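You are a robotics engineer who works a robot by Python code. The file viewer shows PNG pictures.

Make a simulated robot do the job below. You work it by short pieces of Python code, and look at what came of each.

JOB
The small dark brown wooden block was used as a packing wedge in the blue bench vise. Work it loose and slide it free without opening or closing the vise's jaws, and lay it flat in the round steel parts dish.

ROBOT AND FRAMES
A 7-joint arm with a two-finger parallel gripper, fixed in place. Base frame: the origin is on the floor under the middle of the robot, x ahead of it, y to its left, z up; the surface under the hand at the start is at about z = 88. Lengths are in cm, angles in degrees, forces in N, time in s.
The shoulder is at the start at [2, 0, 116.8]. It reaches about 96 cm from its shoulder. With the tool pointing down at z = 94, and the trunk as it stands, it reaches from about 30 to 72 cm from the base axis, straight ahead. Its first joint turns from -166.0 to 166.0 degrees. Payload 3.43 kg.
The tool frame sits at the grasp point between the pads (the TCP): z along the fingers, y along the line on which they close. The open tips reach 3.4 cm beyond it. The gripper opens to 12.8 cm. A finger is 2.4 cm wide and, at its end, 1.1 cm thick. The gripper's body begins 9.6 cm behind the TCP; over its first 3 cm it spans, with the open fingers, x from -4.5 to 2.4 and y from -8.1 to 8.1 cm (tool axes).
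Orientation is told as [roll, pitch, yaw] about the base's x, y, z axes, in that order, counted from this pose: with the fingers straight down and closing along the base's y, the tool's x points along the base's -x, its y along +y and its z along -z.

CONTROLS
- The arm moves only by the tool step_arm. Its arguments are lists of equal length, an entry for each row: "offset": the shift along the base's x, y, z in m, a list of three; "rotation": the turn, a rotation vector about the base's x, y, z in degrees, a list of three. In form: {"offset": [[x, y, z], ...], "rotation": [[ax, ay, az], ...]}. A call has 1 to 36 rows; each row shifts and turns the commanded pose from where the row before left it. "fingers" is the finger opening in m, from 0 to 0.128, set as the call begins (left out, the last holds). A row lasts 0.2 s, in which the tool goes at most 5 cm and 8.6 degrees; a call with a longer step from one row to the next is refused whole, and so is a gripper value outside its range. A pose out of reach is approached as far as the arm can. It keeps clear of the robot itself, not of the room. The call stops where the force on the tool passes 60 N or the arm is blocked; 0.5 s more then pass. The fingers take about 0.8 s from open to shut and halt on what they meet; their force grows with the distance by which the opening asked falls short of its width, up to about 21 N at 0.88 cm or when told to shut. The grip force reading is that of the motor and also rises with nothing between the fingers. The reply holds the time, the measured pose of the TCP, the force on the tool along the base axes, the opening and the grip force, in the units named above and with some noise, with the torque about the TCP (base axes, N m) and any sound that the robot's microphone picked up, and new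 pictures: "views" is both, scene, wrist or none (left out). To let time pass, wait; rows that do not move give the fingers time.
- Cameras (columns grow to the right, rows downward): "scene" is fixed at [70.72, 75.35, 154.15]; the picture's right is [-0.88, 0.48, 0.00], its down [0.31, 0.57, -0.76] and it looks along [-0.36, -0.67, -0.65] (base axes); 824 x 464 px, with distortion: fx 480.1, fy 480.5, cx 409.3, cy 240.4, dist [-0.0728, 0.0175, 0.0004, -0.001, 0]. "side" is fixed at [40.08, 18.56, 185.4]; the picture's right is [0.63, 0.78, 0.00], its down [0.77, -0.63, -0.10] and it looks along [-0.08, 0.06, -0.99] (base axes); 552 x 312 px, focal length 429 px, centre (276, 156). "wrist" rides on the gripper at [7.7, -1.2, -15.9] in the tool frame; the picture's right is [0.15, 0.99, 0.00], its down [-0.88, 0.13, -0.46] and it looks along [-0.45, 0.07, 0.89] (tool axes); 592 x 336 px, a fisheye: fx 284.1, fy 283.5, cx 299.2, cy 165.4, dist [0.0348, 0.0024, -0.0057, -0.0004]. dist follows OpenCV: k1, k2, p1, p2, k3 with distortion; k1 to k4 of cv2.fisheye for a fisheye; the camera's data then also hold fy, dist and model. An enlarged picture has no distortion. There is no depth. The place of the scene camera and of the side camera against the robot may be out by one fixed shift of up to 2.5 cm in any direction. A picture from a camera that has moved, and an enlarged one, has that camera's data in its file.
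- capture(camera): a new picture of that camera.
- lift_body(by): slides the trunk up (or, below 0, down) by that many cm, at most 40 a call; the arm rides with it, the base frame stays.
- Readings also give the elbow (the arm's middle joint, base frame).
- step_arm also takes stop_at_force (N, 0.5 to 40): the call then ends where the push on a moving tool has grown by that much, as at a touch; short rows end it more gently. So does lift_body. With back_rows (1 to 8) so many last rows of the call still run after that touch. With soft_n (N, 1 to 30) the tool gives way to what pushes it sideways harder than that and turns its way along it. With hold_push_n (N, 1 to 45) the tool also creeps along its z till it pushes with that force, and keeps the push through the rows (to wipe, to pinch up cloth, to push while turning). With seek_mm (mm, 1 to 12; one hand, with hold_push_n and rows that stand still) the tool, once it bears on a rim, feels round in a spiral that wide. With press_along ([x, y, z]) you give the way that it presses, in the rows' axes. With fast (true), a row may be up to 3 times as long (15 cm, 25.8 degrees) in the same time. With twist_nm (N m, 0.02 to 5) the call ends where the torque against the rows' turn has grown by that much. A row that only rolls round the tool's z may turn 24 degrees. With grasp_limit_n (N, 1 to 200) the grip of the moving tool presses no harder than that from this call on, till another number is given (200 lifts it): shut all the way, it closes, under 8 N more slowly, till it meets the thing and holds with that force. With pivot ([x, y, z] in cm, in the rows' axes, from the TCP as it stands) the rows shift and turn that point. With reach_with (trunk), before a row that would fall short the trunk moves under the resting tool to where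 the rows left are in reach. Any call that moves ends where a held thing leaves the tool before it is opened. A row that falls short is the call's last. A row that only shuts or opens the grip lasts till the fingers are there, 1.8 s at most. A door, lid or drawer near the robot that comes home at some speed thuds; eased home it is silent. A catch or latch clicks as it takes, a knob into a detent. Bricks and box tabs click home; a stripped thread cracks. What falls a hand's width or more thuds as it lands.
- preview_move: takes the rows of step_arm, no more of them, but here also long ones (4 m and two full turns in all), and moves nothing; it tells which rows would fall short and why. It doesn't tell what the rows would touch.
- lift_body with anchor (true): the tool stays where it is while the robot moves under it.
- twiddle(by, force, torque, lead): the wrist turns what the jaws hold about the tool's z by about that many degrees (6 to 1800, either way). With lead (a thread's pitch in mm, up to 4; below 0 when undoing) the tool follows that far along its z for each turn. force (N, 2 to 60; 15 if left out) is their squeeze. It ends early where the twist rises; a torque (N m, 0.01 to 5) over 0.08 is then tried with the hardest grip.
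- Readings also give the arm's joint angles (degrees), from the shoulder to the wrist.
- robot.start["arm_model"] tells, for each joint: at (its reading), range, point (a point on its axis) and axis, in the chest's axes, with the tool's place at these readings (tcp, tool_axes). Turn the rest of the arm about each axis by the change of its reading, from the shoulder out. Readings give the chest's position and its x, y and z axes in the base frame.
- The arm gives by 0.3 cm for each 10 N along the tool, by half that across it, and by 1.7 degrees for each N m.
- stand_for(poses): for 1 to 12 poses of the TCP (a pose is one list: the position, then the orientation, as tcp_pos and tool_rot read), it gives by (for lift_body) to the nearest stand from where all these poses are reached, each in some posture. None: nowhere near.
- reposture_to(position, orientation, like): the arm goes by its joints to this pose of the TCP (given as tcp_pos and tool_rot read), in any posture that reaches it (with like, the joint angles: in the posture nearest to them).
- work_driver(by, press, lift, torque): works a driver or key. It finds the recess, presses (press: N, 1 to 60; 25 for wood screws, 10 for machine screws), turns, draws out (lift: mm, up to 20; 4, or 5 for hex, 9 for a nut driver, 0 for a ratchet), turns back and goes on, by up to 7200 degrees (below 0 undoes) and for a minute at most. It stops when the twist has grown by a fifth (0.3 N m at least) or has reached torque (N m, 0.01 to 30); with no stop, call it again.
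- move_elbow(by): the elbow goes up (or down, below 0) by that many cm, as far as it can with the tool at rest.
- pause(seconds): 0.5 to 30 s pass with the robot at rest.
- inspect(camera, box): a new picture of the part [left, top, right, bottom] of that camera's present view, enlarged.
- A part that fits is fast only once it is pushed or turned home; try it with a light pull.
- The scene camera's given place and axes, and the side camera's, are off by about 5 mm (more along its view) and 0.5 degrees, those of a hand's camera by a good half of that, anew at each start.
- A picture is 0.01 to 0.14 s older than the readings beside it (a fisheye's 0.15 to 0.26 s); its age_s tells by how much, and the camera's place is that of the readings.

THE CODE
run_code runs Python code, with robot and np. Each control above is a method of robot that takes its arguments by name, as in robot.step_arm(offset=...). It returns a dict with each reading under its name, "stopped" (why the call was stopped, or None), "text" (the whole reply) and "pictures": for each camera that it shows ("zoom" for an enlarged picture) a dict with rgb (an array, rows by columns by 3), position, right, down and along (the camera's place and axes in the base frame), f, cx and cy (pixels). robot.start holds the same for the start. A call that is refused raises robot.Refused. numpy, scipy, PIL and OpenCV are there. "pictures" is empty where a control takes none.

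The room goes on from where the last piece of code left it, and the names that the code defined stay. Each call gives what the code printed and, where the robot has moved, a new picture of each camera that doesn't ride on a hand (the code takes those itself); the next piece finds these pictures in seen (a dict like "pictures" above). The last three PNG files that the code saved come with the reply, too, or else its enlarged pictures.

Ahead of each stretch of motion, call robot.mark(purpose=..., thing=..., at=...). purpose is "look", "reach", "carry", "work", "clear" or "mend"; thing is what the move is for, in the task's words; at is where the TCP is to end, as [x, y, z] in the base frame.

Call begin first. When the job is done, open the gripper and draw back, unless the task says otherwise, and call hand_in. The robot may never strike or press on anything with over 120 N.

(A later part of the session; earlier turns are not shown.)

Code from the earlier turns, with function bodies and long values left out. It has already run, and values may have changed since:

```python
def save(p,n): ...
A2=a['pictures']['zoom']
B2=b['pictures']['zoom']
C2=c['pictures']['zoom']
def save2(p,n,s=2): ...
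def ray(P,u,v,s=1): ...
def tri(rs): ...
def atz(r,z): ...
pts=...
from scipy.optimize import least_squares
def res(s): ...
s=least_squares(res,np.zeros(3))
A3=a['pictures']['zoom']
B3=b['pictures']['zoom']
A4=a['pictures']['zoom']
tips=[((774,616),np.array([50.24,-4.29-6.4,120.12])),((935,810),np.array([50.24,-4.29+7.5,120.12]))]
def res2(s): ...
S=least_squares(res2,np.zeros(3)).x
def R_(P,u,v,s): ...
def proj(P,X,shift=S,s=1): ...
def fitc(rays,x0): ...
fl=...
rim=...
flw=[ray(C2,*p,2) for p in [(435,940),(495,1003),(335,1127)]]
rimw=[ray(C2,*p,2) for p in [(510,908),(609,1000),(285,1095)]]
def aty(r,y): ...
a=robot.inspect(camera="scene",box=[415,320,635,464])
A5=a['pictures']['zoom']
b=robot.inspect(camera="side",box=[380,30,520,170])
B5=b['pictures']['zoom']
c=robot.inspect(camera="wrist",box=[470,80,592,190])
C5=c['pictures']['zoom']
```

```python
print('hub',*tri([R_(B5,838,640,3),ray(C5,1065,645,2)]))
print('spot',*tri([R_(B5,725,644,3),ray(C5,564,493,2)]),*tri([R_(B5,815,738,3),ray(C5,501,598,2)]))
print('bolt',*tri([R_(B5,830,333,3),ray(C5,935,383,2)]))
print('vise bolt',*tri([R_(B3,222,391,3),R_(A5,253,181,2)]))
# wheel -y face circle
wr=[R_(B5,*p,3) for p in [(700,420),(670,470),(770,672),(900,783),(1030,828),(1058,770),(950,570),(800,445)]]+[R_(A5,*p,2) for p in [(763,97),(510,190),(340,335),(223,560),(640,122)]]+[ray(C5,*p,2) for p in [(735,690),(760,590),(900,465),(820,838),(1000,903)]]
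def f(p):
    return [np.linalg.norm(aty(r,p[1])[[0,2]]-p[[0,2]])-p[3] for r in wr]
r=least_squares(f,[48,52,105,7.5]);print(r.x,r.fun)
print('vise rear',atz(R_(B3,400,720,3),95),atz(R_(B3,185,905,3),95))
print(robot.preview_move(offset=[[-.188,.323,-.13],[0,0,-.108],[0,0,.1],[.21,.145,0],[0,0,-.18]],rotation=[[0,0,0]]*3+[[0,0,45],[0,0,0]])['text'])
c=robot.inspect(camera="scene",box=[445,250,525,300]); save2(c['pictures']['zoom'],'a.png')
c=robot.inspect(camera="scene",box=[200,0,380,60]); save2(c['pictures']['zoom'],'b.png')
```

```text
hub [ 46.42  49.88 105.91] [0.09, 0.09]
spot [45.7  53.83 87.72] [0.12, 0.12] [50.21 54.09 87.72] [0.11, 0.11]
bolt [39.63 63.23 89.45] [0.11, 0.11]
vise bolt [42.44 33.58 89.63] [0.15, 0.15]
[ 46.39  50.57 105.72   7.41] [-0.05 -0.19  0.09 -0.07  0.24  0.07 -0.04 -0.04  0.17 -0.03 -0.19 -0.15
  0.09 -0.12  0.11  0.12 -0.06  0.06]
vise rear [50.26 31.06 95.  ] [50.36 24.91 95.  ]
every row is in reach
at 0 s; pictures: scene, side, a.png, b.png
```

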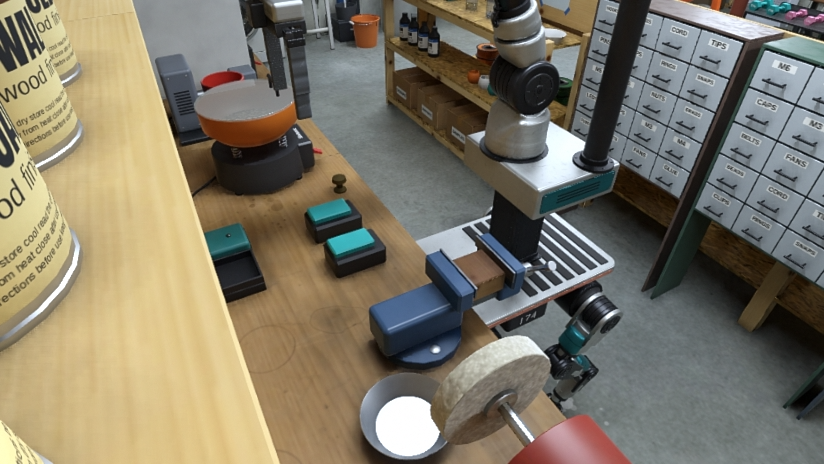

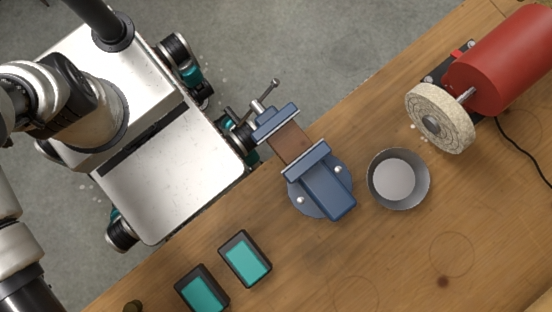

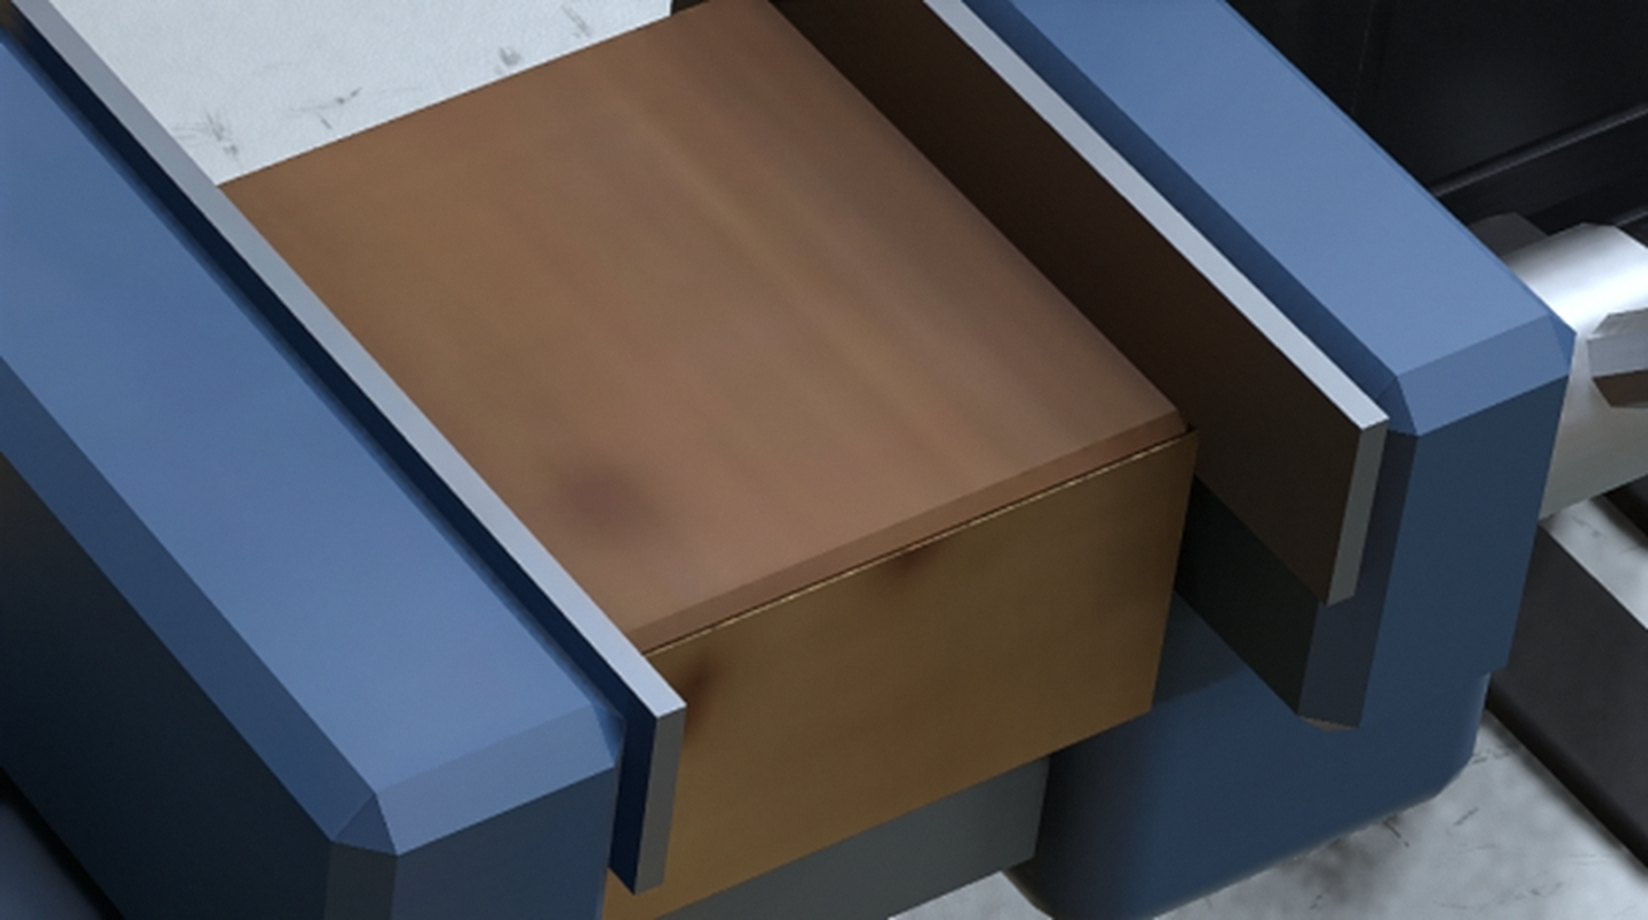

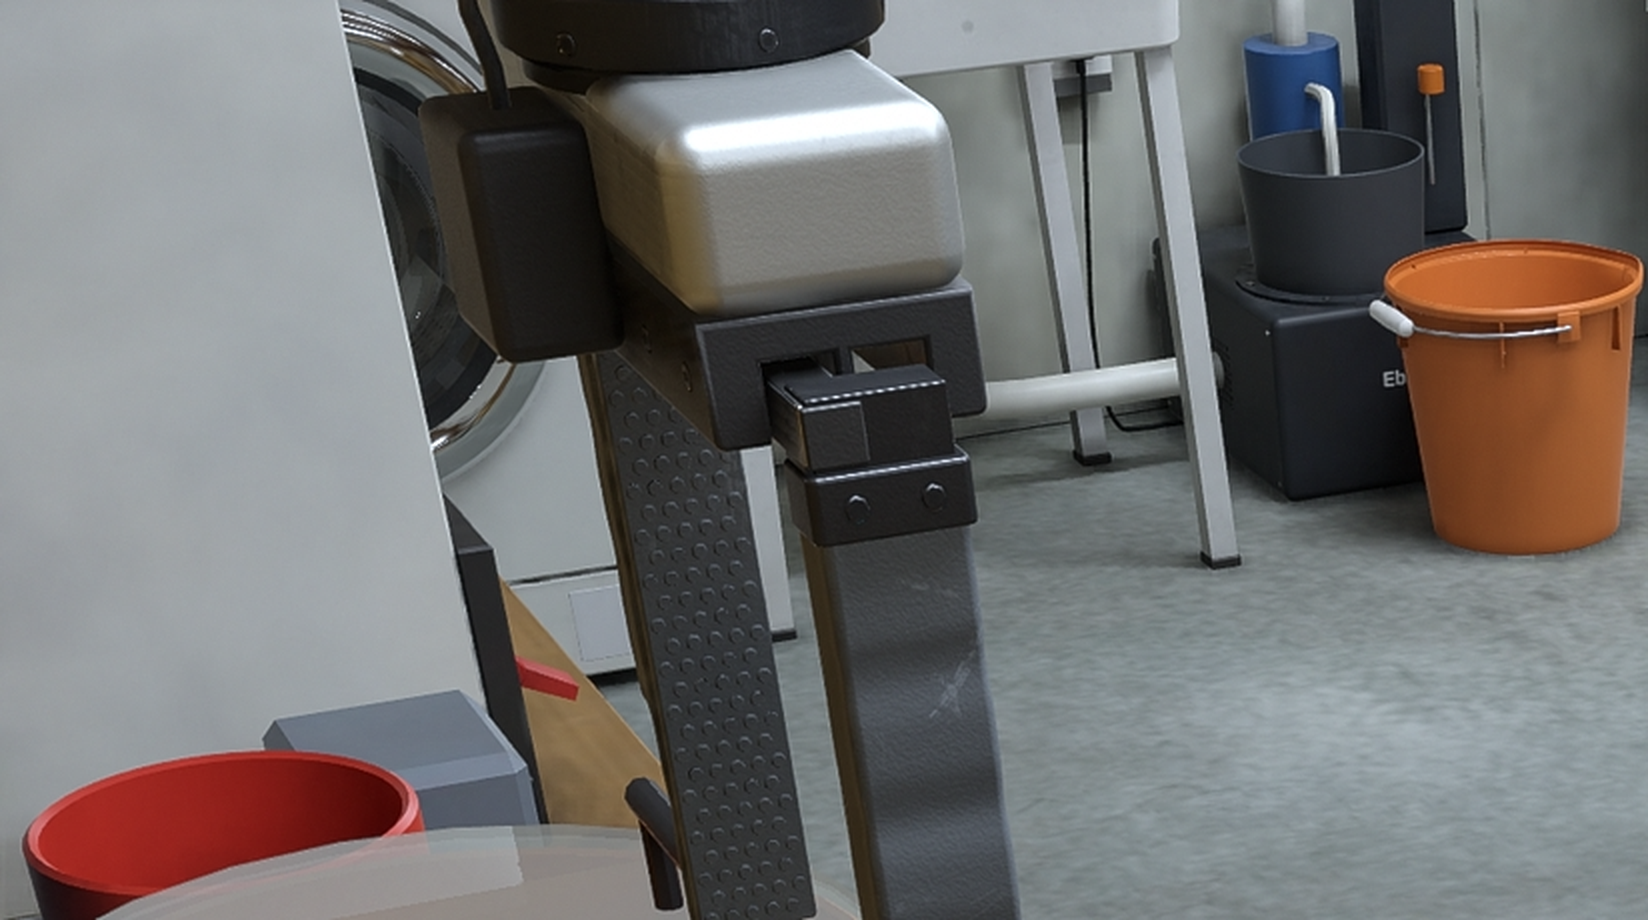

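```python
G=c['pictures']['zoom']
def atx(r,x): o,d=r;return o+d*(x-o[0])/d[0]
for y in (5.5,6,6.5,7): print(y,[aty(R_(G,*p,2),-4.29+y)-[50.24,-4.29,123.52] for p in [(697,322),(970,283),(985,412)]])
from scipy.spatial.transform import Rotation as Rot
cmd=np.array(robot.start['tcp_pos'],float)
def bez(P,n):
    P=np.array(P,float);t=np.linspace(0,1,400)[:,None]
    from math import comb
    k=len(P)-1
    c=sum(comb(k,i)*(1-t)**(k-i)*t**i*P[i] for i in range(k+1))
    L=np.r_[0,np.cumsum(np.linalg.norm(np.diff(c,axis=0),axis=1))]
    u=np.linspace(0,1,n+1);u=(1-np.cos(np.pi*u))/2
    return np.stack([np.interp(u*L[-1],L,c[:,i]) for i in range(3)],1),u
def go(P,n,rot=(0,0,0),**kw):
    global cmd
    pts_,u=bez([cmd]+list(P),n)
    off=np.diff(pts_,axis=0)/100; ro=np.diff(u)[:,None]*np.array(rot,float)
    r=robot.step_arm(offset=off.tolist(),rotation=ro.tolist(),**kw)
    cmd=pts_[-1] if not r['stopped'] else np.array(r['tcp_pos'],float)
    print(r['text']);return r
robot.mark(purpose="reach",thing="small dark brown wooden block",at=[31.4,28.0,99.7])
r=go([[36,20,123],[31.4,28,118],[31.4,28.0,107]],16,fingers=0.10,views="wrist")
W=r['pictures']['wrist'];save2(W,'a.png')
W1=robot.inspect(camera="wrist",box=[190,50,410,220])['pictures']['zoom'];save2(W1,'b.png')
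A6=robot.inspect(camera="scene",box=[400,180,560,310])['pictures']['zoom'];save2(A6,'c.png')
```

```text
5.5 [array([ 1.85,  5.5 , 11.5 ]), array([-2.77,  5.5 , 11.49]), array([-2.73,  5.5 ,  9.45])]
6 [array([ 1.96,  6.  , 11.64]), array([-2.62,  6.  , 11.63]), array([-2.58,  6.  ,  9.6 ])]
6.5 [array([ 2.08,  6.5 , 11.78]), array([-2.48,  6.5 , 11.77]), array([-2.44,  6.5 ,  9.76])]
7 [array([ 2.2 ,  7.  , 11.92]), array([-2.33,  7.  , 11.91]), array([-2.29,  7.  ,  9.91])]
t: 3.9
tcp_pos: [31.35, 28.05, 107.25]
tool_rot: [0.0, 0.0, 0.0]
force: [-0.2, 0.2, 0.2]
ft_torque: [0.01, -0.03, 0.04]
finger_gap: 9.98
grip_force: 0.0
joint angles: [-24.0, 12.8, 21.9, 116.6, -6.1, 51.7, 49.2]
elbow: [11.6, 5.94, 151.14]
joints allow a turn about the tool's z of: [130.0, -270.0]
trunk travel left (down, up): [-23.2, 9.2]
chest position: [-0.17, 0.09, 116.91]
chest axes: [[1.0, 0.0, 0.0], [0.0, 1.0, 0.0], [0.0, 0.0, 1.0]]
at 4 s; pictures: scene, side, a.png, b.png, c.png
```

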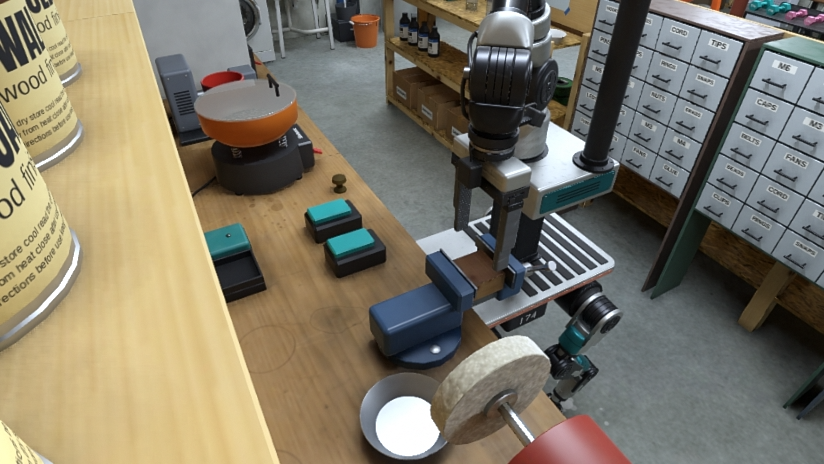

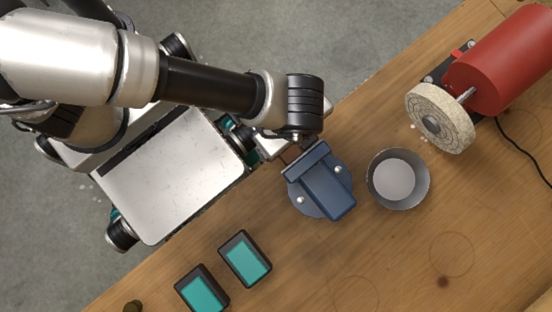

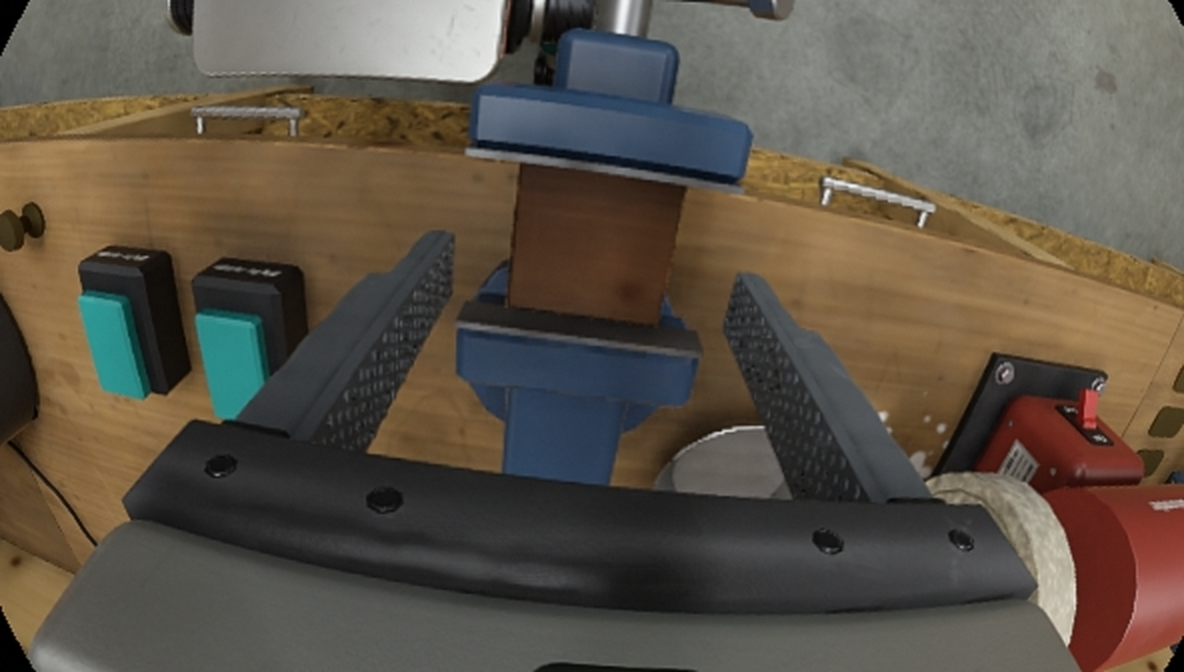

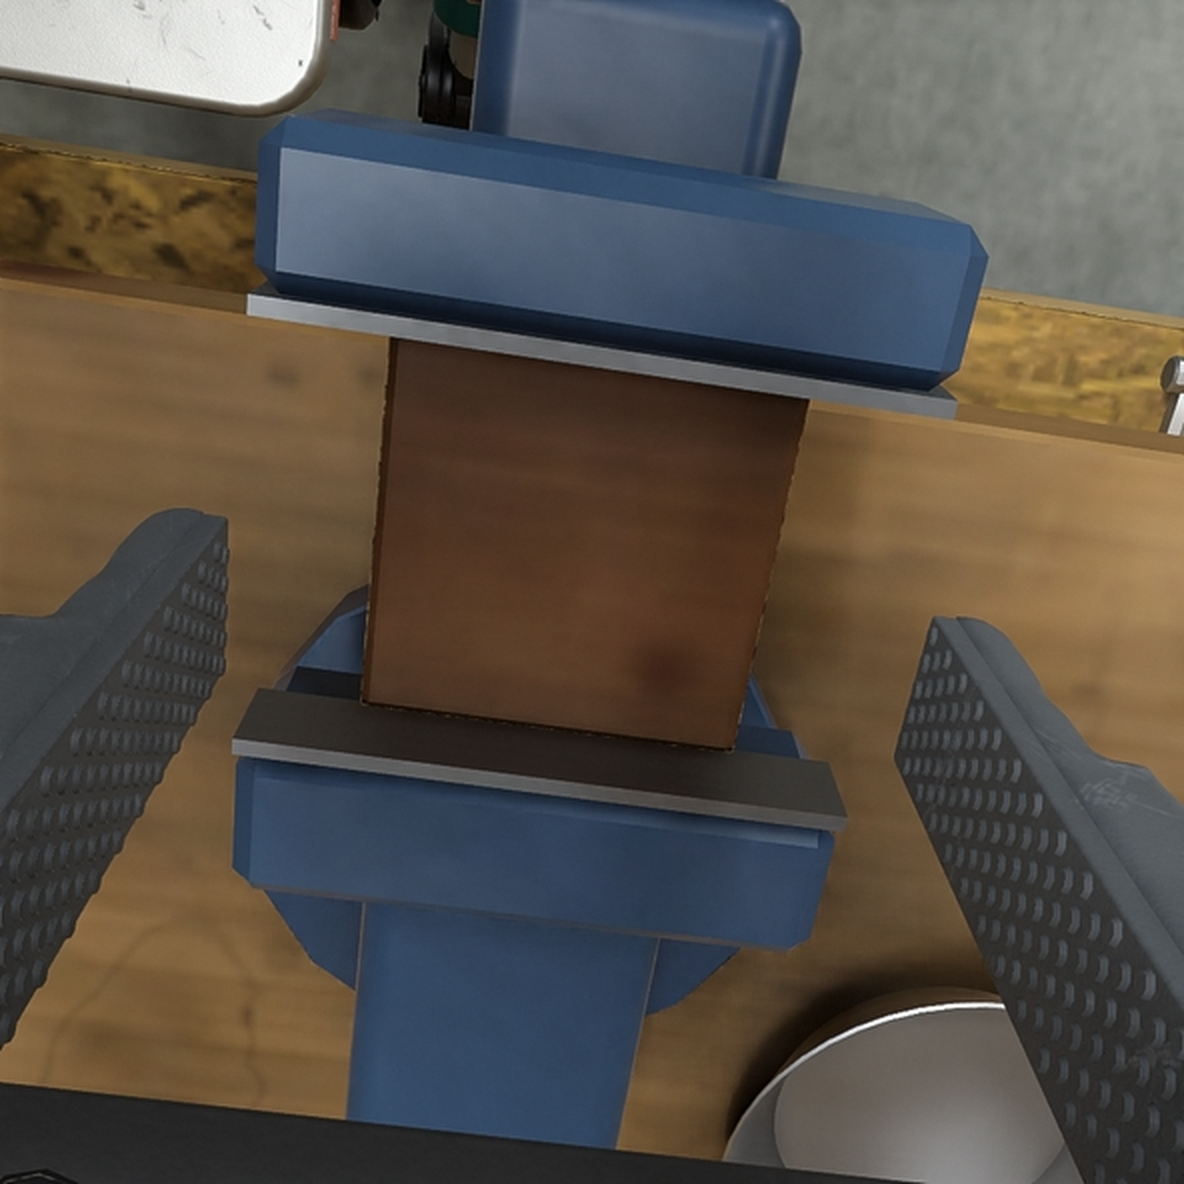

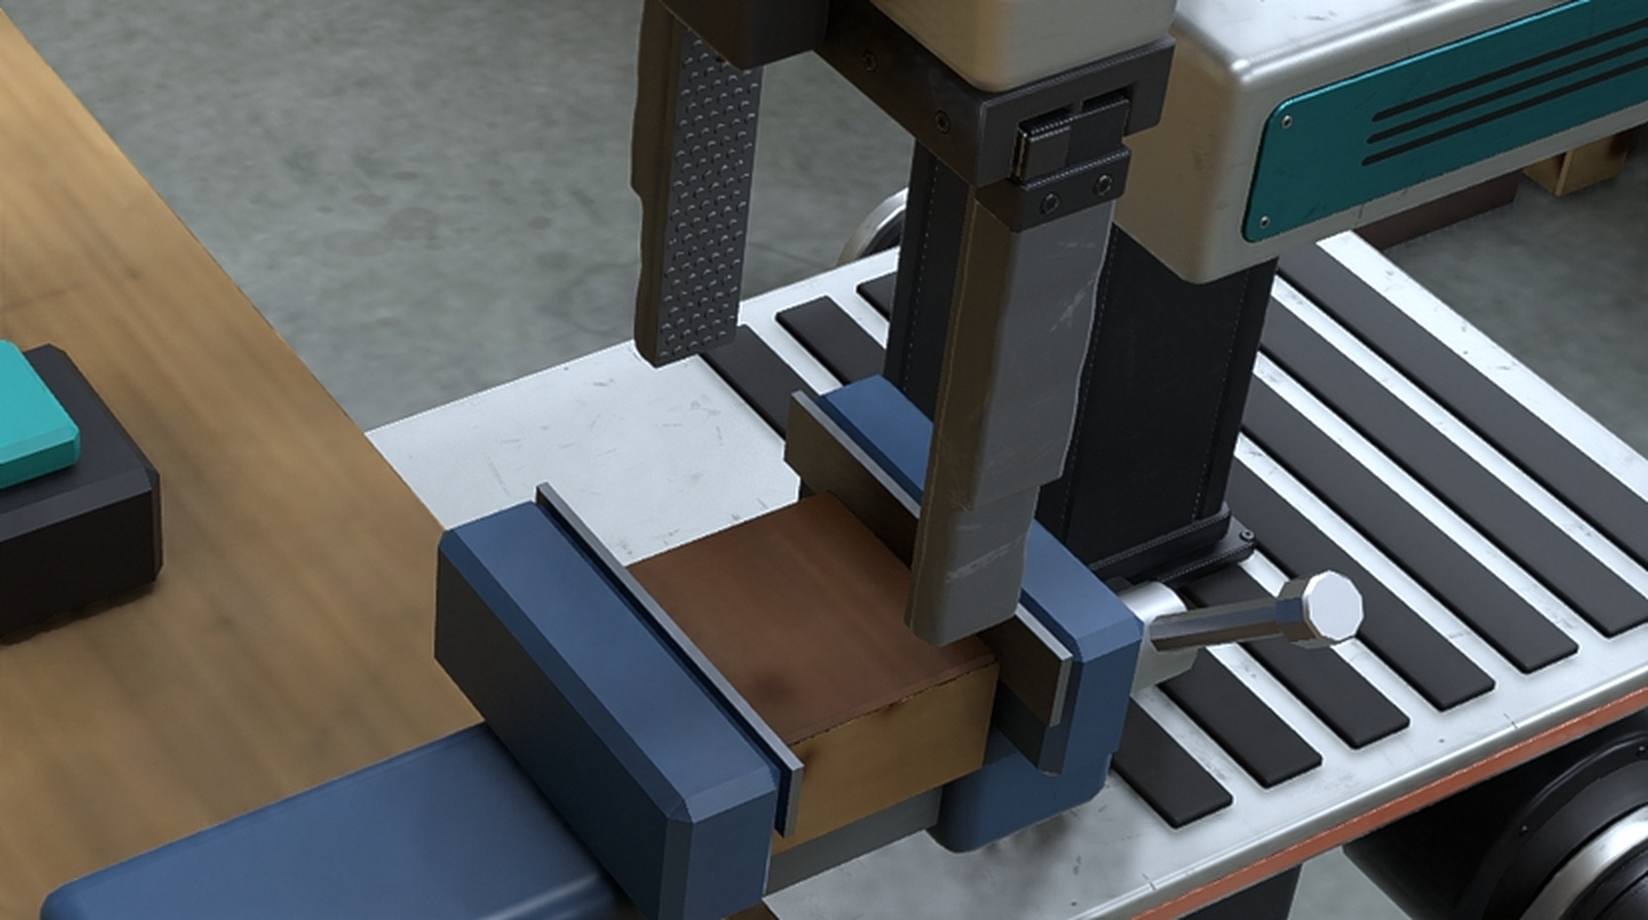

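```python
w1={'n-':(247,314),'n+':(954,418),'f-':(232,739),'f+':(847,817)}
for k,p in w1.items():
    print(k,*tri([ray(W1,*p,2),ray(C2,*pts[k][2],2)]),*tri([ray(W1,*p,2),R_(A2,*pts[k][0],2)]),atz(ray(W1,*p,2),100.6))
for p in [(389,338),(809,400),(361,703),(735,750)]: print(atz(ray(W1,*p,2),98.9))
print('tips')
for p in [(229,518),(226,668),(934,617),(895,757)]: print(atz(ray(W1,*p,2),107.25-3.4))
for p,X in [((696,354),np.array([31.35,28.05-5,103.85])),((978,632),np.array([31.35,28.05+6.1,103.85]))]:
    o,d=R_(A6,*p,2); print((X-o)-d*((X-o)@d))
```

```text
n- [ 28.01  22.14 101.24] [0.08, 0.08] [ 27.92  22.39 100.77] [0.38, 0.38] [ 28.2   22.04 100.6 ]
n+ [ 27.95  33.17 101.06] [0.15, 0.15] [ 27.93  33.56 100.73] [0.27, 0.27] [ 28.16  33.41 100.6 ]
f- [ 35.21  22.13 101.32] [0.11, 0.11] [ 35.24  22.44 100.94] [0.39, 0.39] [ 35.69  22.04 100.6 ]
f+ [ 35.19  33.13 101.26] [0.12, 0.12] [ 35.25  33.55 100.89] [0.32, 0.32] [ 35.64  33.41 100.6 ]
[28.58 24.08 98.9 ]
[28.55 31.35 98.9 ]
[35.45 24.1  98.9 ]
[35.39 31.4  98.9 ]
tips
[ 30.43  22.57 103.85]
[ 32.79  22.6  103.85]
[ 30.42  32.94 103.85]
[ 32.77  32.95 103.85]
[ 0.1  -0.19  0.11]
[ 0.21 -0.29  0.07]
at 4 s; pictures: none, as the robot has not moved
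```

```python
r=go([[31.5,27.98,99.55]],7)
if not r['stopped']:
    r=robot.step_arm(offset=[[0,0,0]],rotation=[[0,0,0]],fingers=0.0,views="wrist");print(r['text'])
W2=robot.inspect(camera="wrist",box=[190,50,410,220])['pictures']['zoom'];save2(W2,'b.png')
A7=robot.inspect(camera="scene",box=[420,230,540,310])['pictures']['zoom'];save2(A7,'c.png')
```

```text
t: 5.7
tcp_pos: [31.41, 27.95, 99.61]
tool_rot: [0.0, 0.0, 0.0]
force: [0.0, -0.2, -0.7]
ft_torque: [0.02, 0.0, 0.01]
finger_gap: 9.98
grip_force: 0.1
joint angles: [-26.4, 21.0, 19.7, 120.7, -10.9, 40.0, 53.2]
elbow: [15.89, 8.38, 149.31]
joints allow a turn about the tool's z of: [180.0, -270.0]
trunk travel left (down, up): [-23.2, 9.2]
chest position: [-0.17, 0.09, 116.91]
chest axes: [[1.0, 0.0, -0.0001], [0.0, 1.0, 0.0], [0.0001, 0.0, 1.0]]
t: 6.8
tcp_pos: [31.4, 27.94, 99.63]
tool_rot: [0.0, 0.0, 0.0]
force: [0.2, 0.7, -0.5]
mean force: [0.01, -0.15, -0.09]
ft_torque: [-0.01, 0.02, 0.02]
finger_gap: 6.94
grip_force: 21.6
joint angles: [-26.4, 21.0, 19.7, 120.7, -10.9, 40.0, 53.2]
elbow: [15.92, 8.13, 149.16]
joints allow a turn about the tool's z of: [180.0, -270.0]
trunk travel left (down, up): [-23.2, 9.2]
chest position: [-0.17, 0.09, 116.91]
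chest axes: [[1.0, 0.0, 0.0], [0.0, 1.0, 0.0], [0.0, 0.0, 1.0]]
at 7 s; pictures: scene, side, b.png, c.png
```

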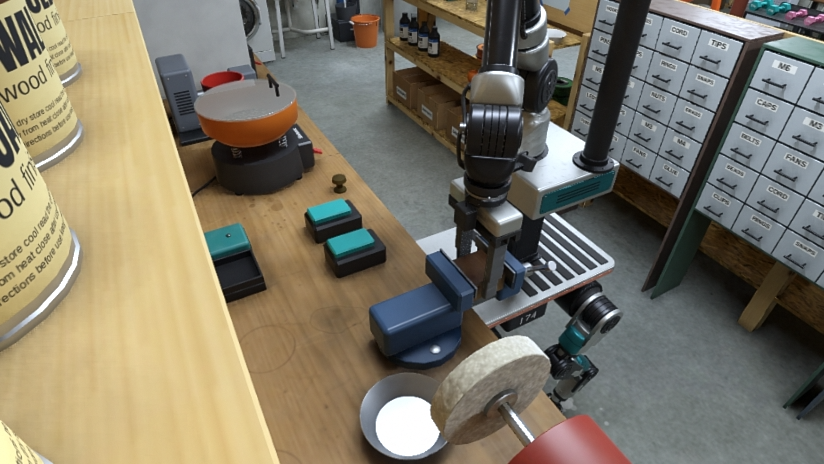

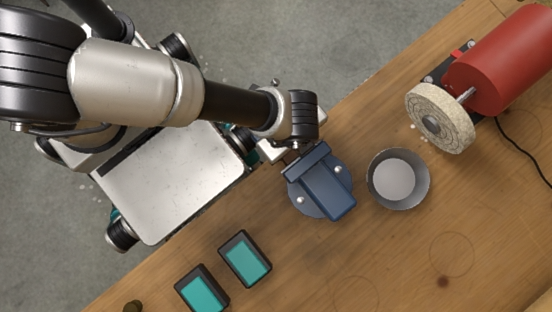

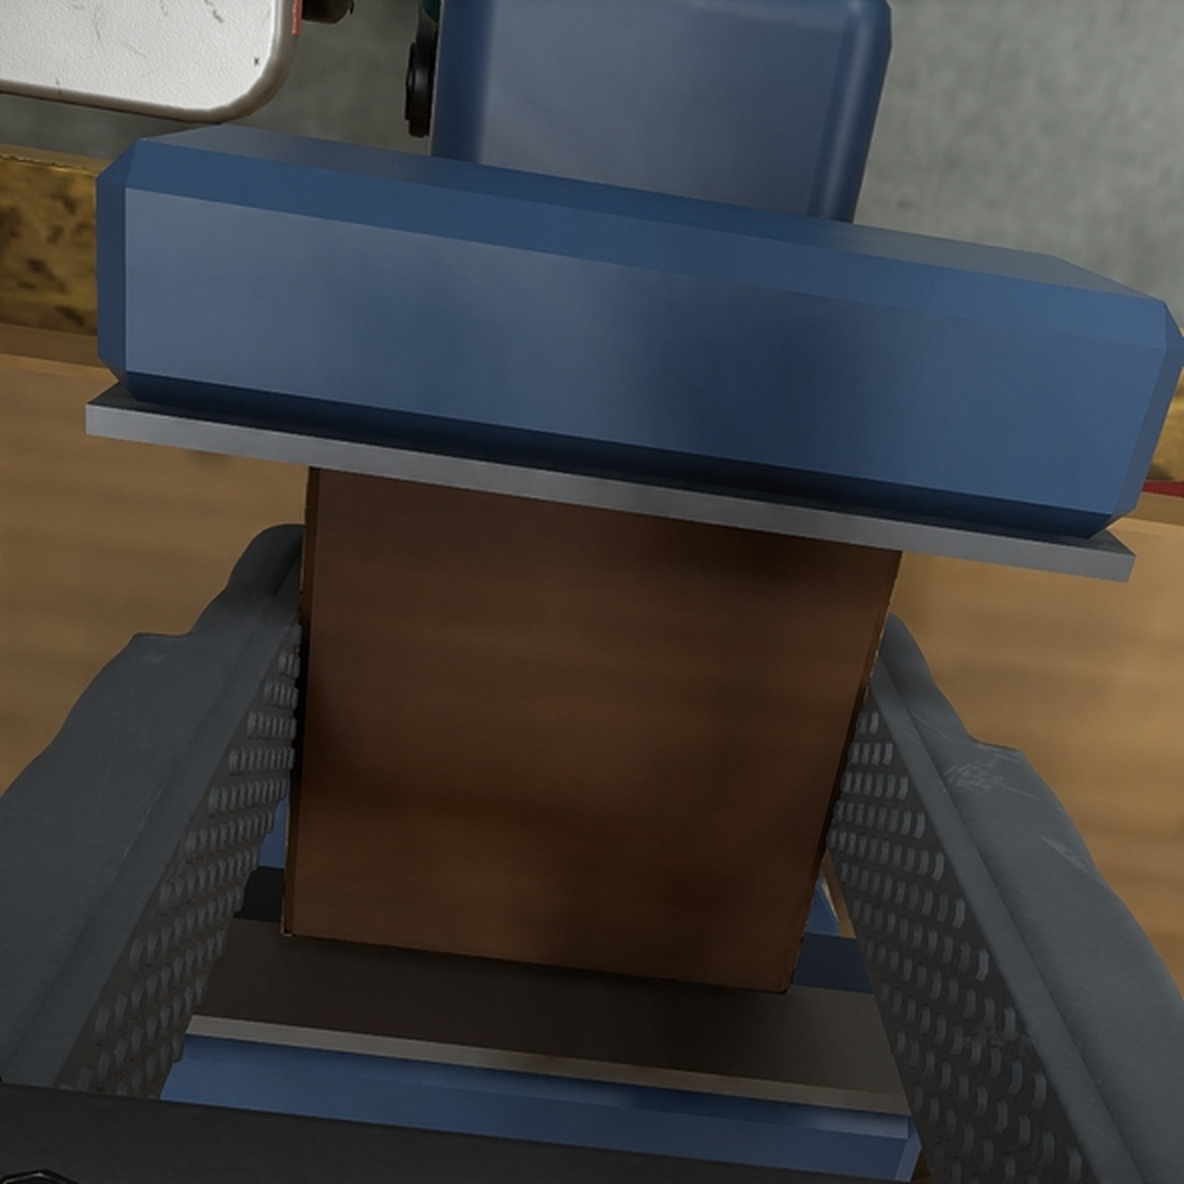

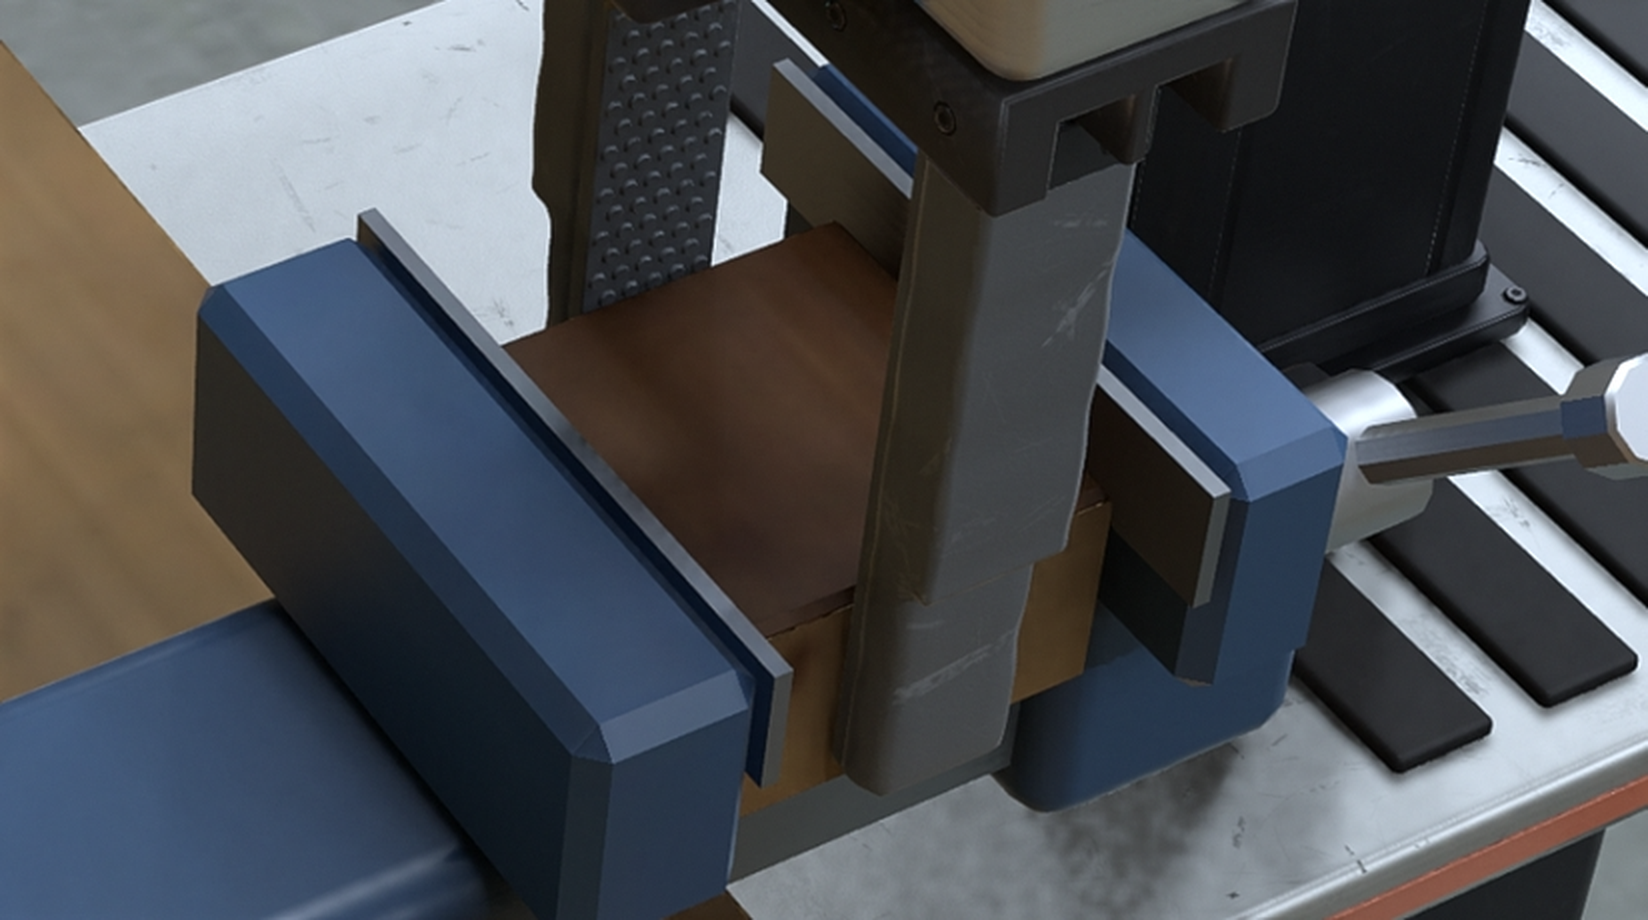

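```python
robot.mark(purpose="work",thing="small dark brown wooden block",at=[31.4,28.0,107])
def brief(r): print({k:r.get(k) for k in ('stopped','t','tcp_pos','tool_rot','force','ft_torque','finger_gap','grip_force')})
r=robot.step_arm(offset=[[0,0,0.0015]]*8,rotation=[[0,0,0]]*8,stop_at_force=20);print(r['text'])
W3=robot.inspect(camera="wrist",box=[190,50,410,220])['pictures']['zoom'];save2(W3,'b.png')
A8=robot.inspect(camera="scene",box=[420,230,540,310])['pictures']['zoom'];save2(A8,'c.png')
```

```text
t: 8.9
tcp_pos: [31.38, 28.04, 100.78]
tool_rot: [0.0, 0.0, 0.0]
force: [1.0, 0.1, -0.5]
ft_torque: [0.04, 0.01, 0.03]
finger_gap: 6.94
grip_force: 20.7
joint angles: [-26.0, 19.5, 20.1, 120.2, -10.0, 41.8, 52.5]
elbow: [15.13, 7.74, 149.69]
joints allow a turn about the tool's z of: [180.0, -270.0]
trunk travel left (down, up): [-23.2, 9.2]
chest position: [-0.17, 0.09, 116.91]
chest axes: [[1.0, 0.0, 0.0], [0.0, 1.0, 0.0], [0.0, 0.0, 1.0]]
at 9 s; pictures: scene, side, b.png, c.png
```

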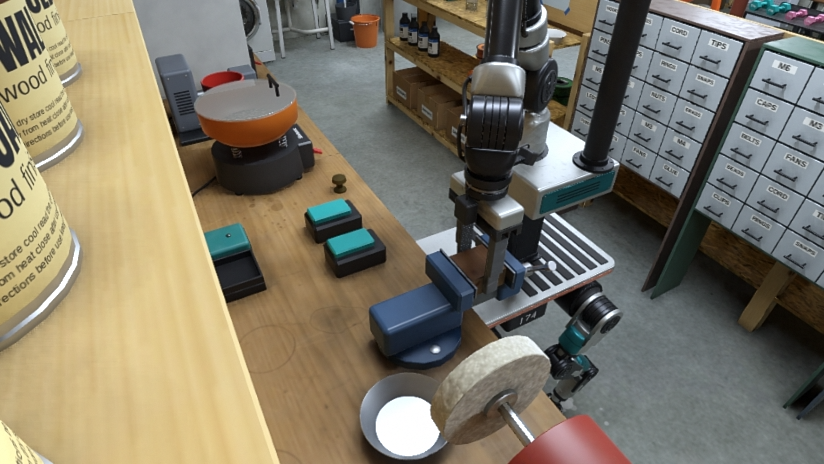

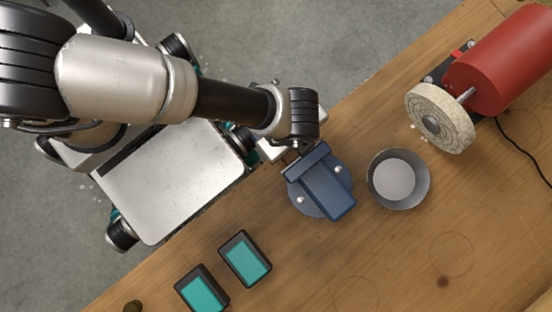

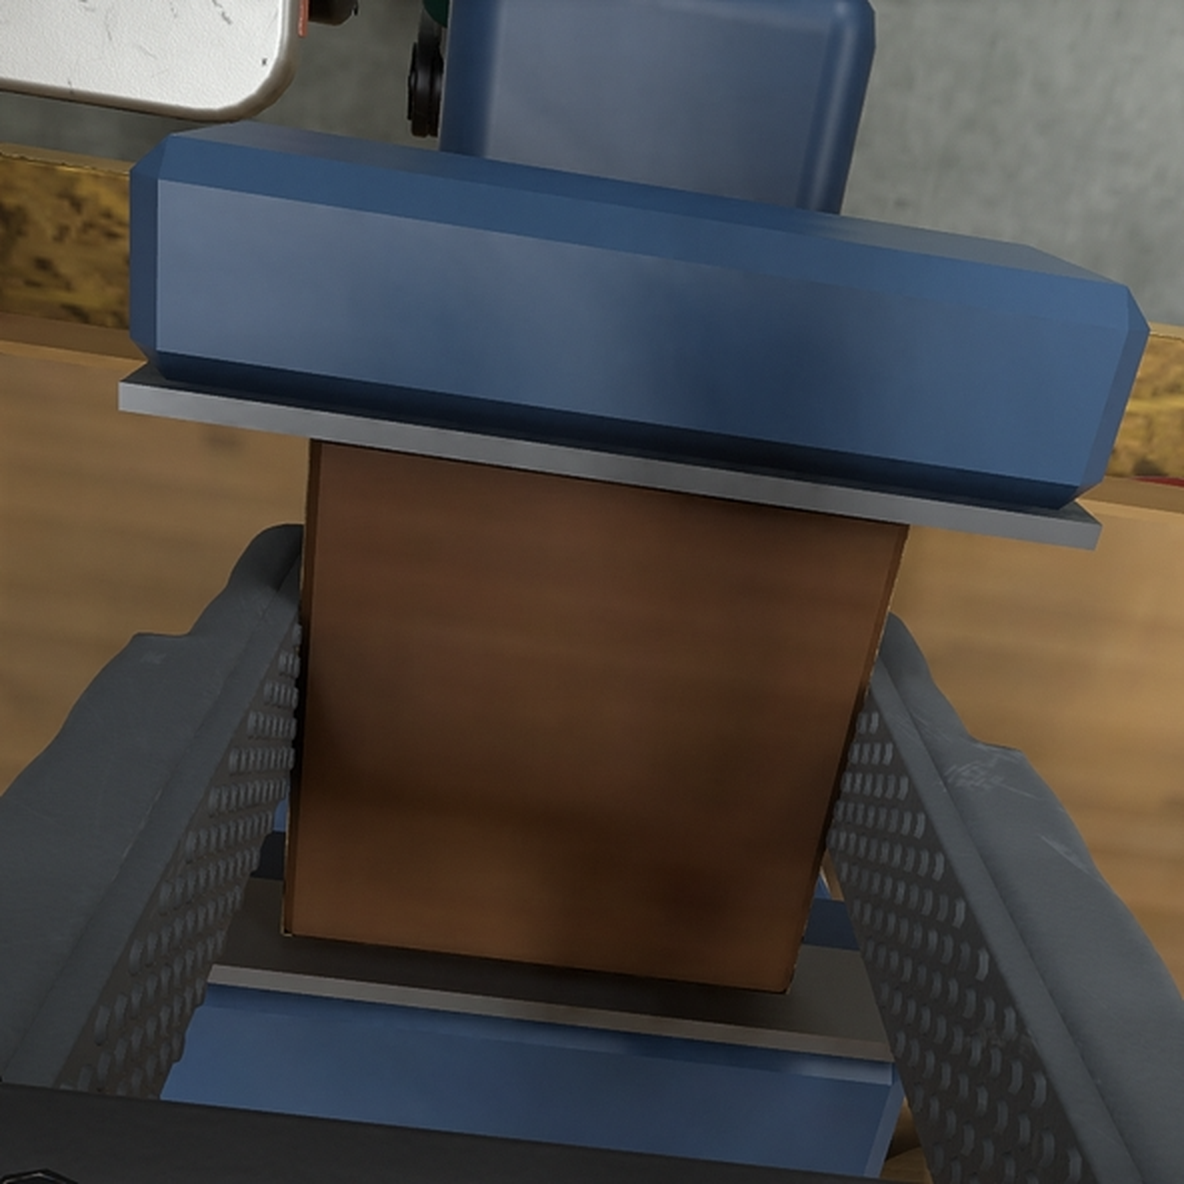

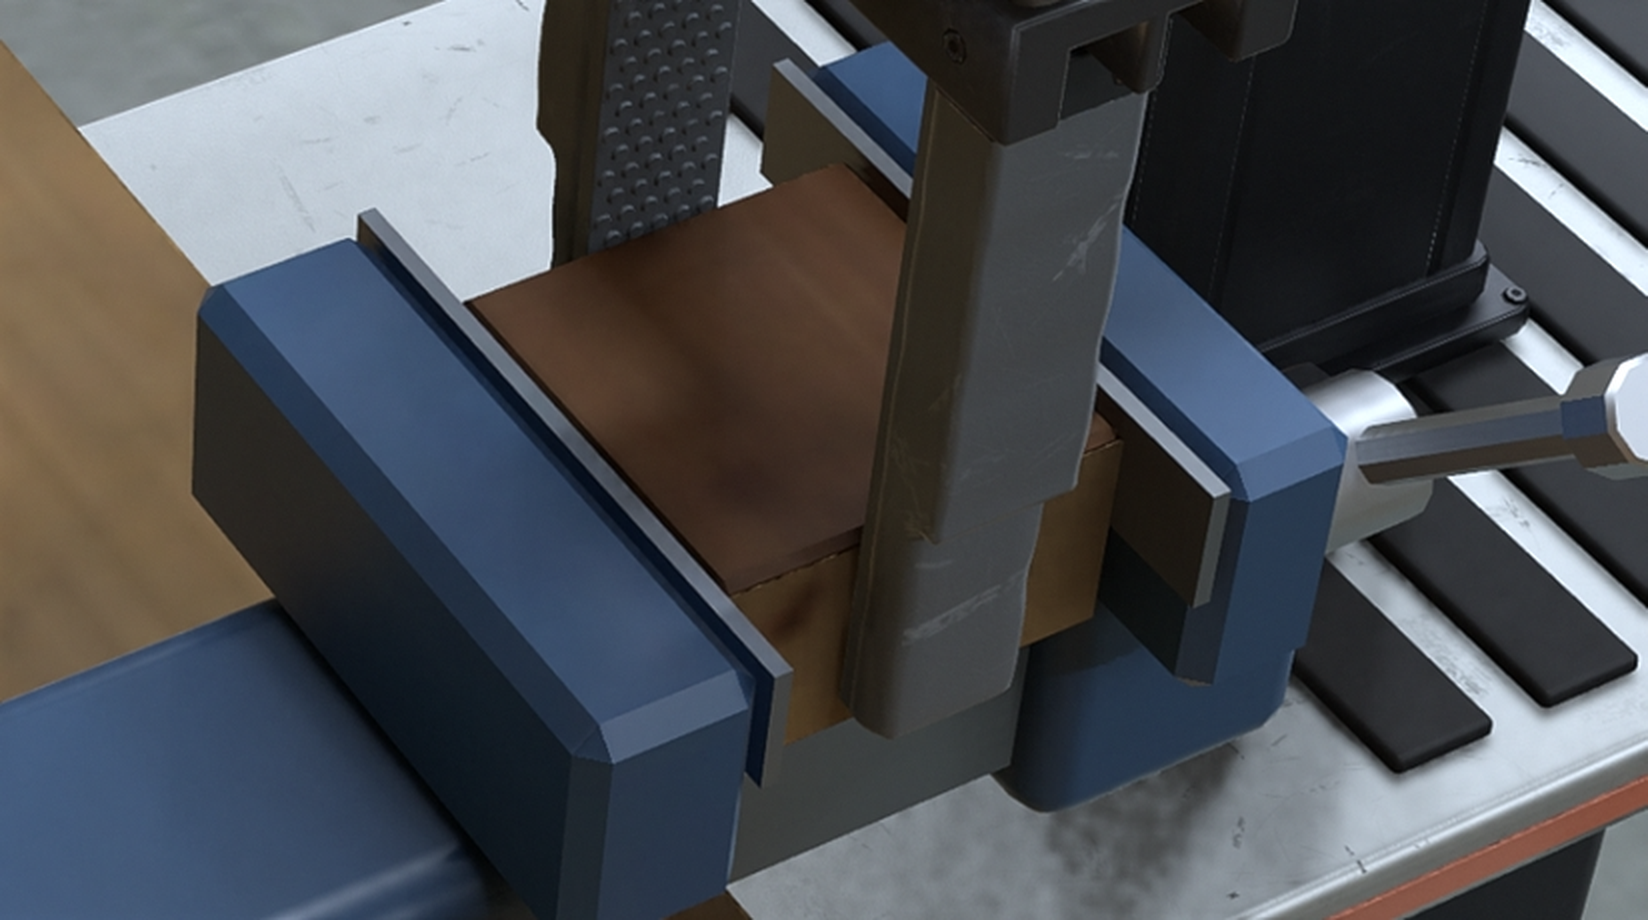

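```python
cmd=cmd+[0,0,1.2]
r=robot.step_arm(offset=[[0.0002,0,0.005]]*2+[[0,0,0.005]]*9,rotation=[[0,0,0]]*11,stop_at_force=20);print(r['text'])
cmd=cmd+[0.04,0,5.5] if not r['stopped'] else np.array(r['tcp_pos'])
W4=robot.inspect(camera="wrist",box=[190,50,410,220])['pictures']['zoom'];save2(W4,'b.png')
A9=robot.inspect(camera="scene",box=[420,210,550,310])['pictures']['zoom'];save2(A9,'c.png')
T4=np.array(r['tcp_pos'])
```

```text
t: 11.7
tcp_pos: [31.46, 28.05, 106.37]
tool_rot: [0.0, 0.0, 0.0]
force: [-0.4, -0.6, -1.1]
ft_torque: [-0.02, -0.01, -0.02]
finger_gap: 6.94
grip_force: 20.8
joint angles: [-24.5, 13.7, 21.4, 117.0, -6.4, 50.4, 49.4]
elbow: [12.23, 5.92, 151.08]
joints allow a turn about the tool's z of: [130.0, -270.0]
trunk travel left (down, up): [-23.2, 9.2]
chest position: [-0.17, 0.09, 116.91]
chest axes: [[1.0, 0.0, 0.0], [0.0, 1.0, 0.0], [0.0, 0.0, 1.0]]
at 12 s; pictures: scene, side, b.png, c.png
```

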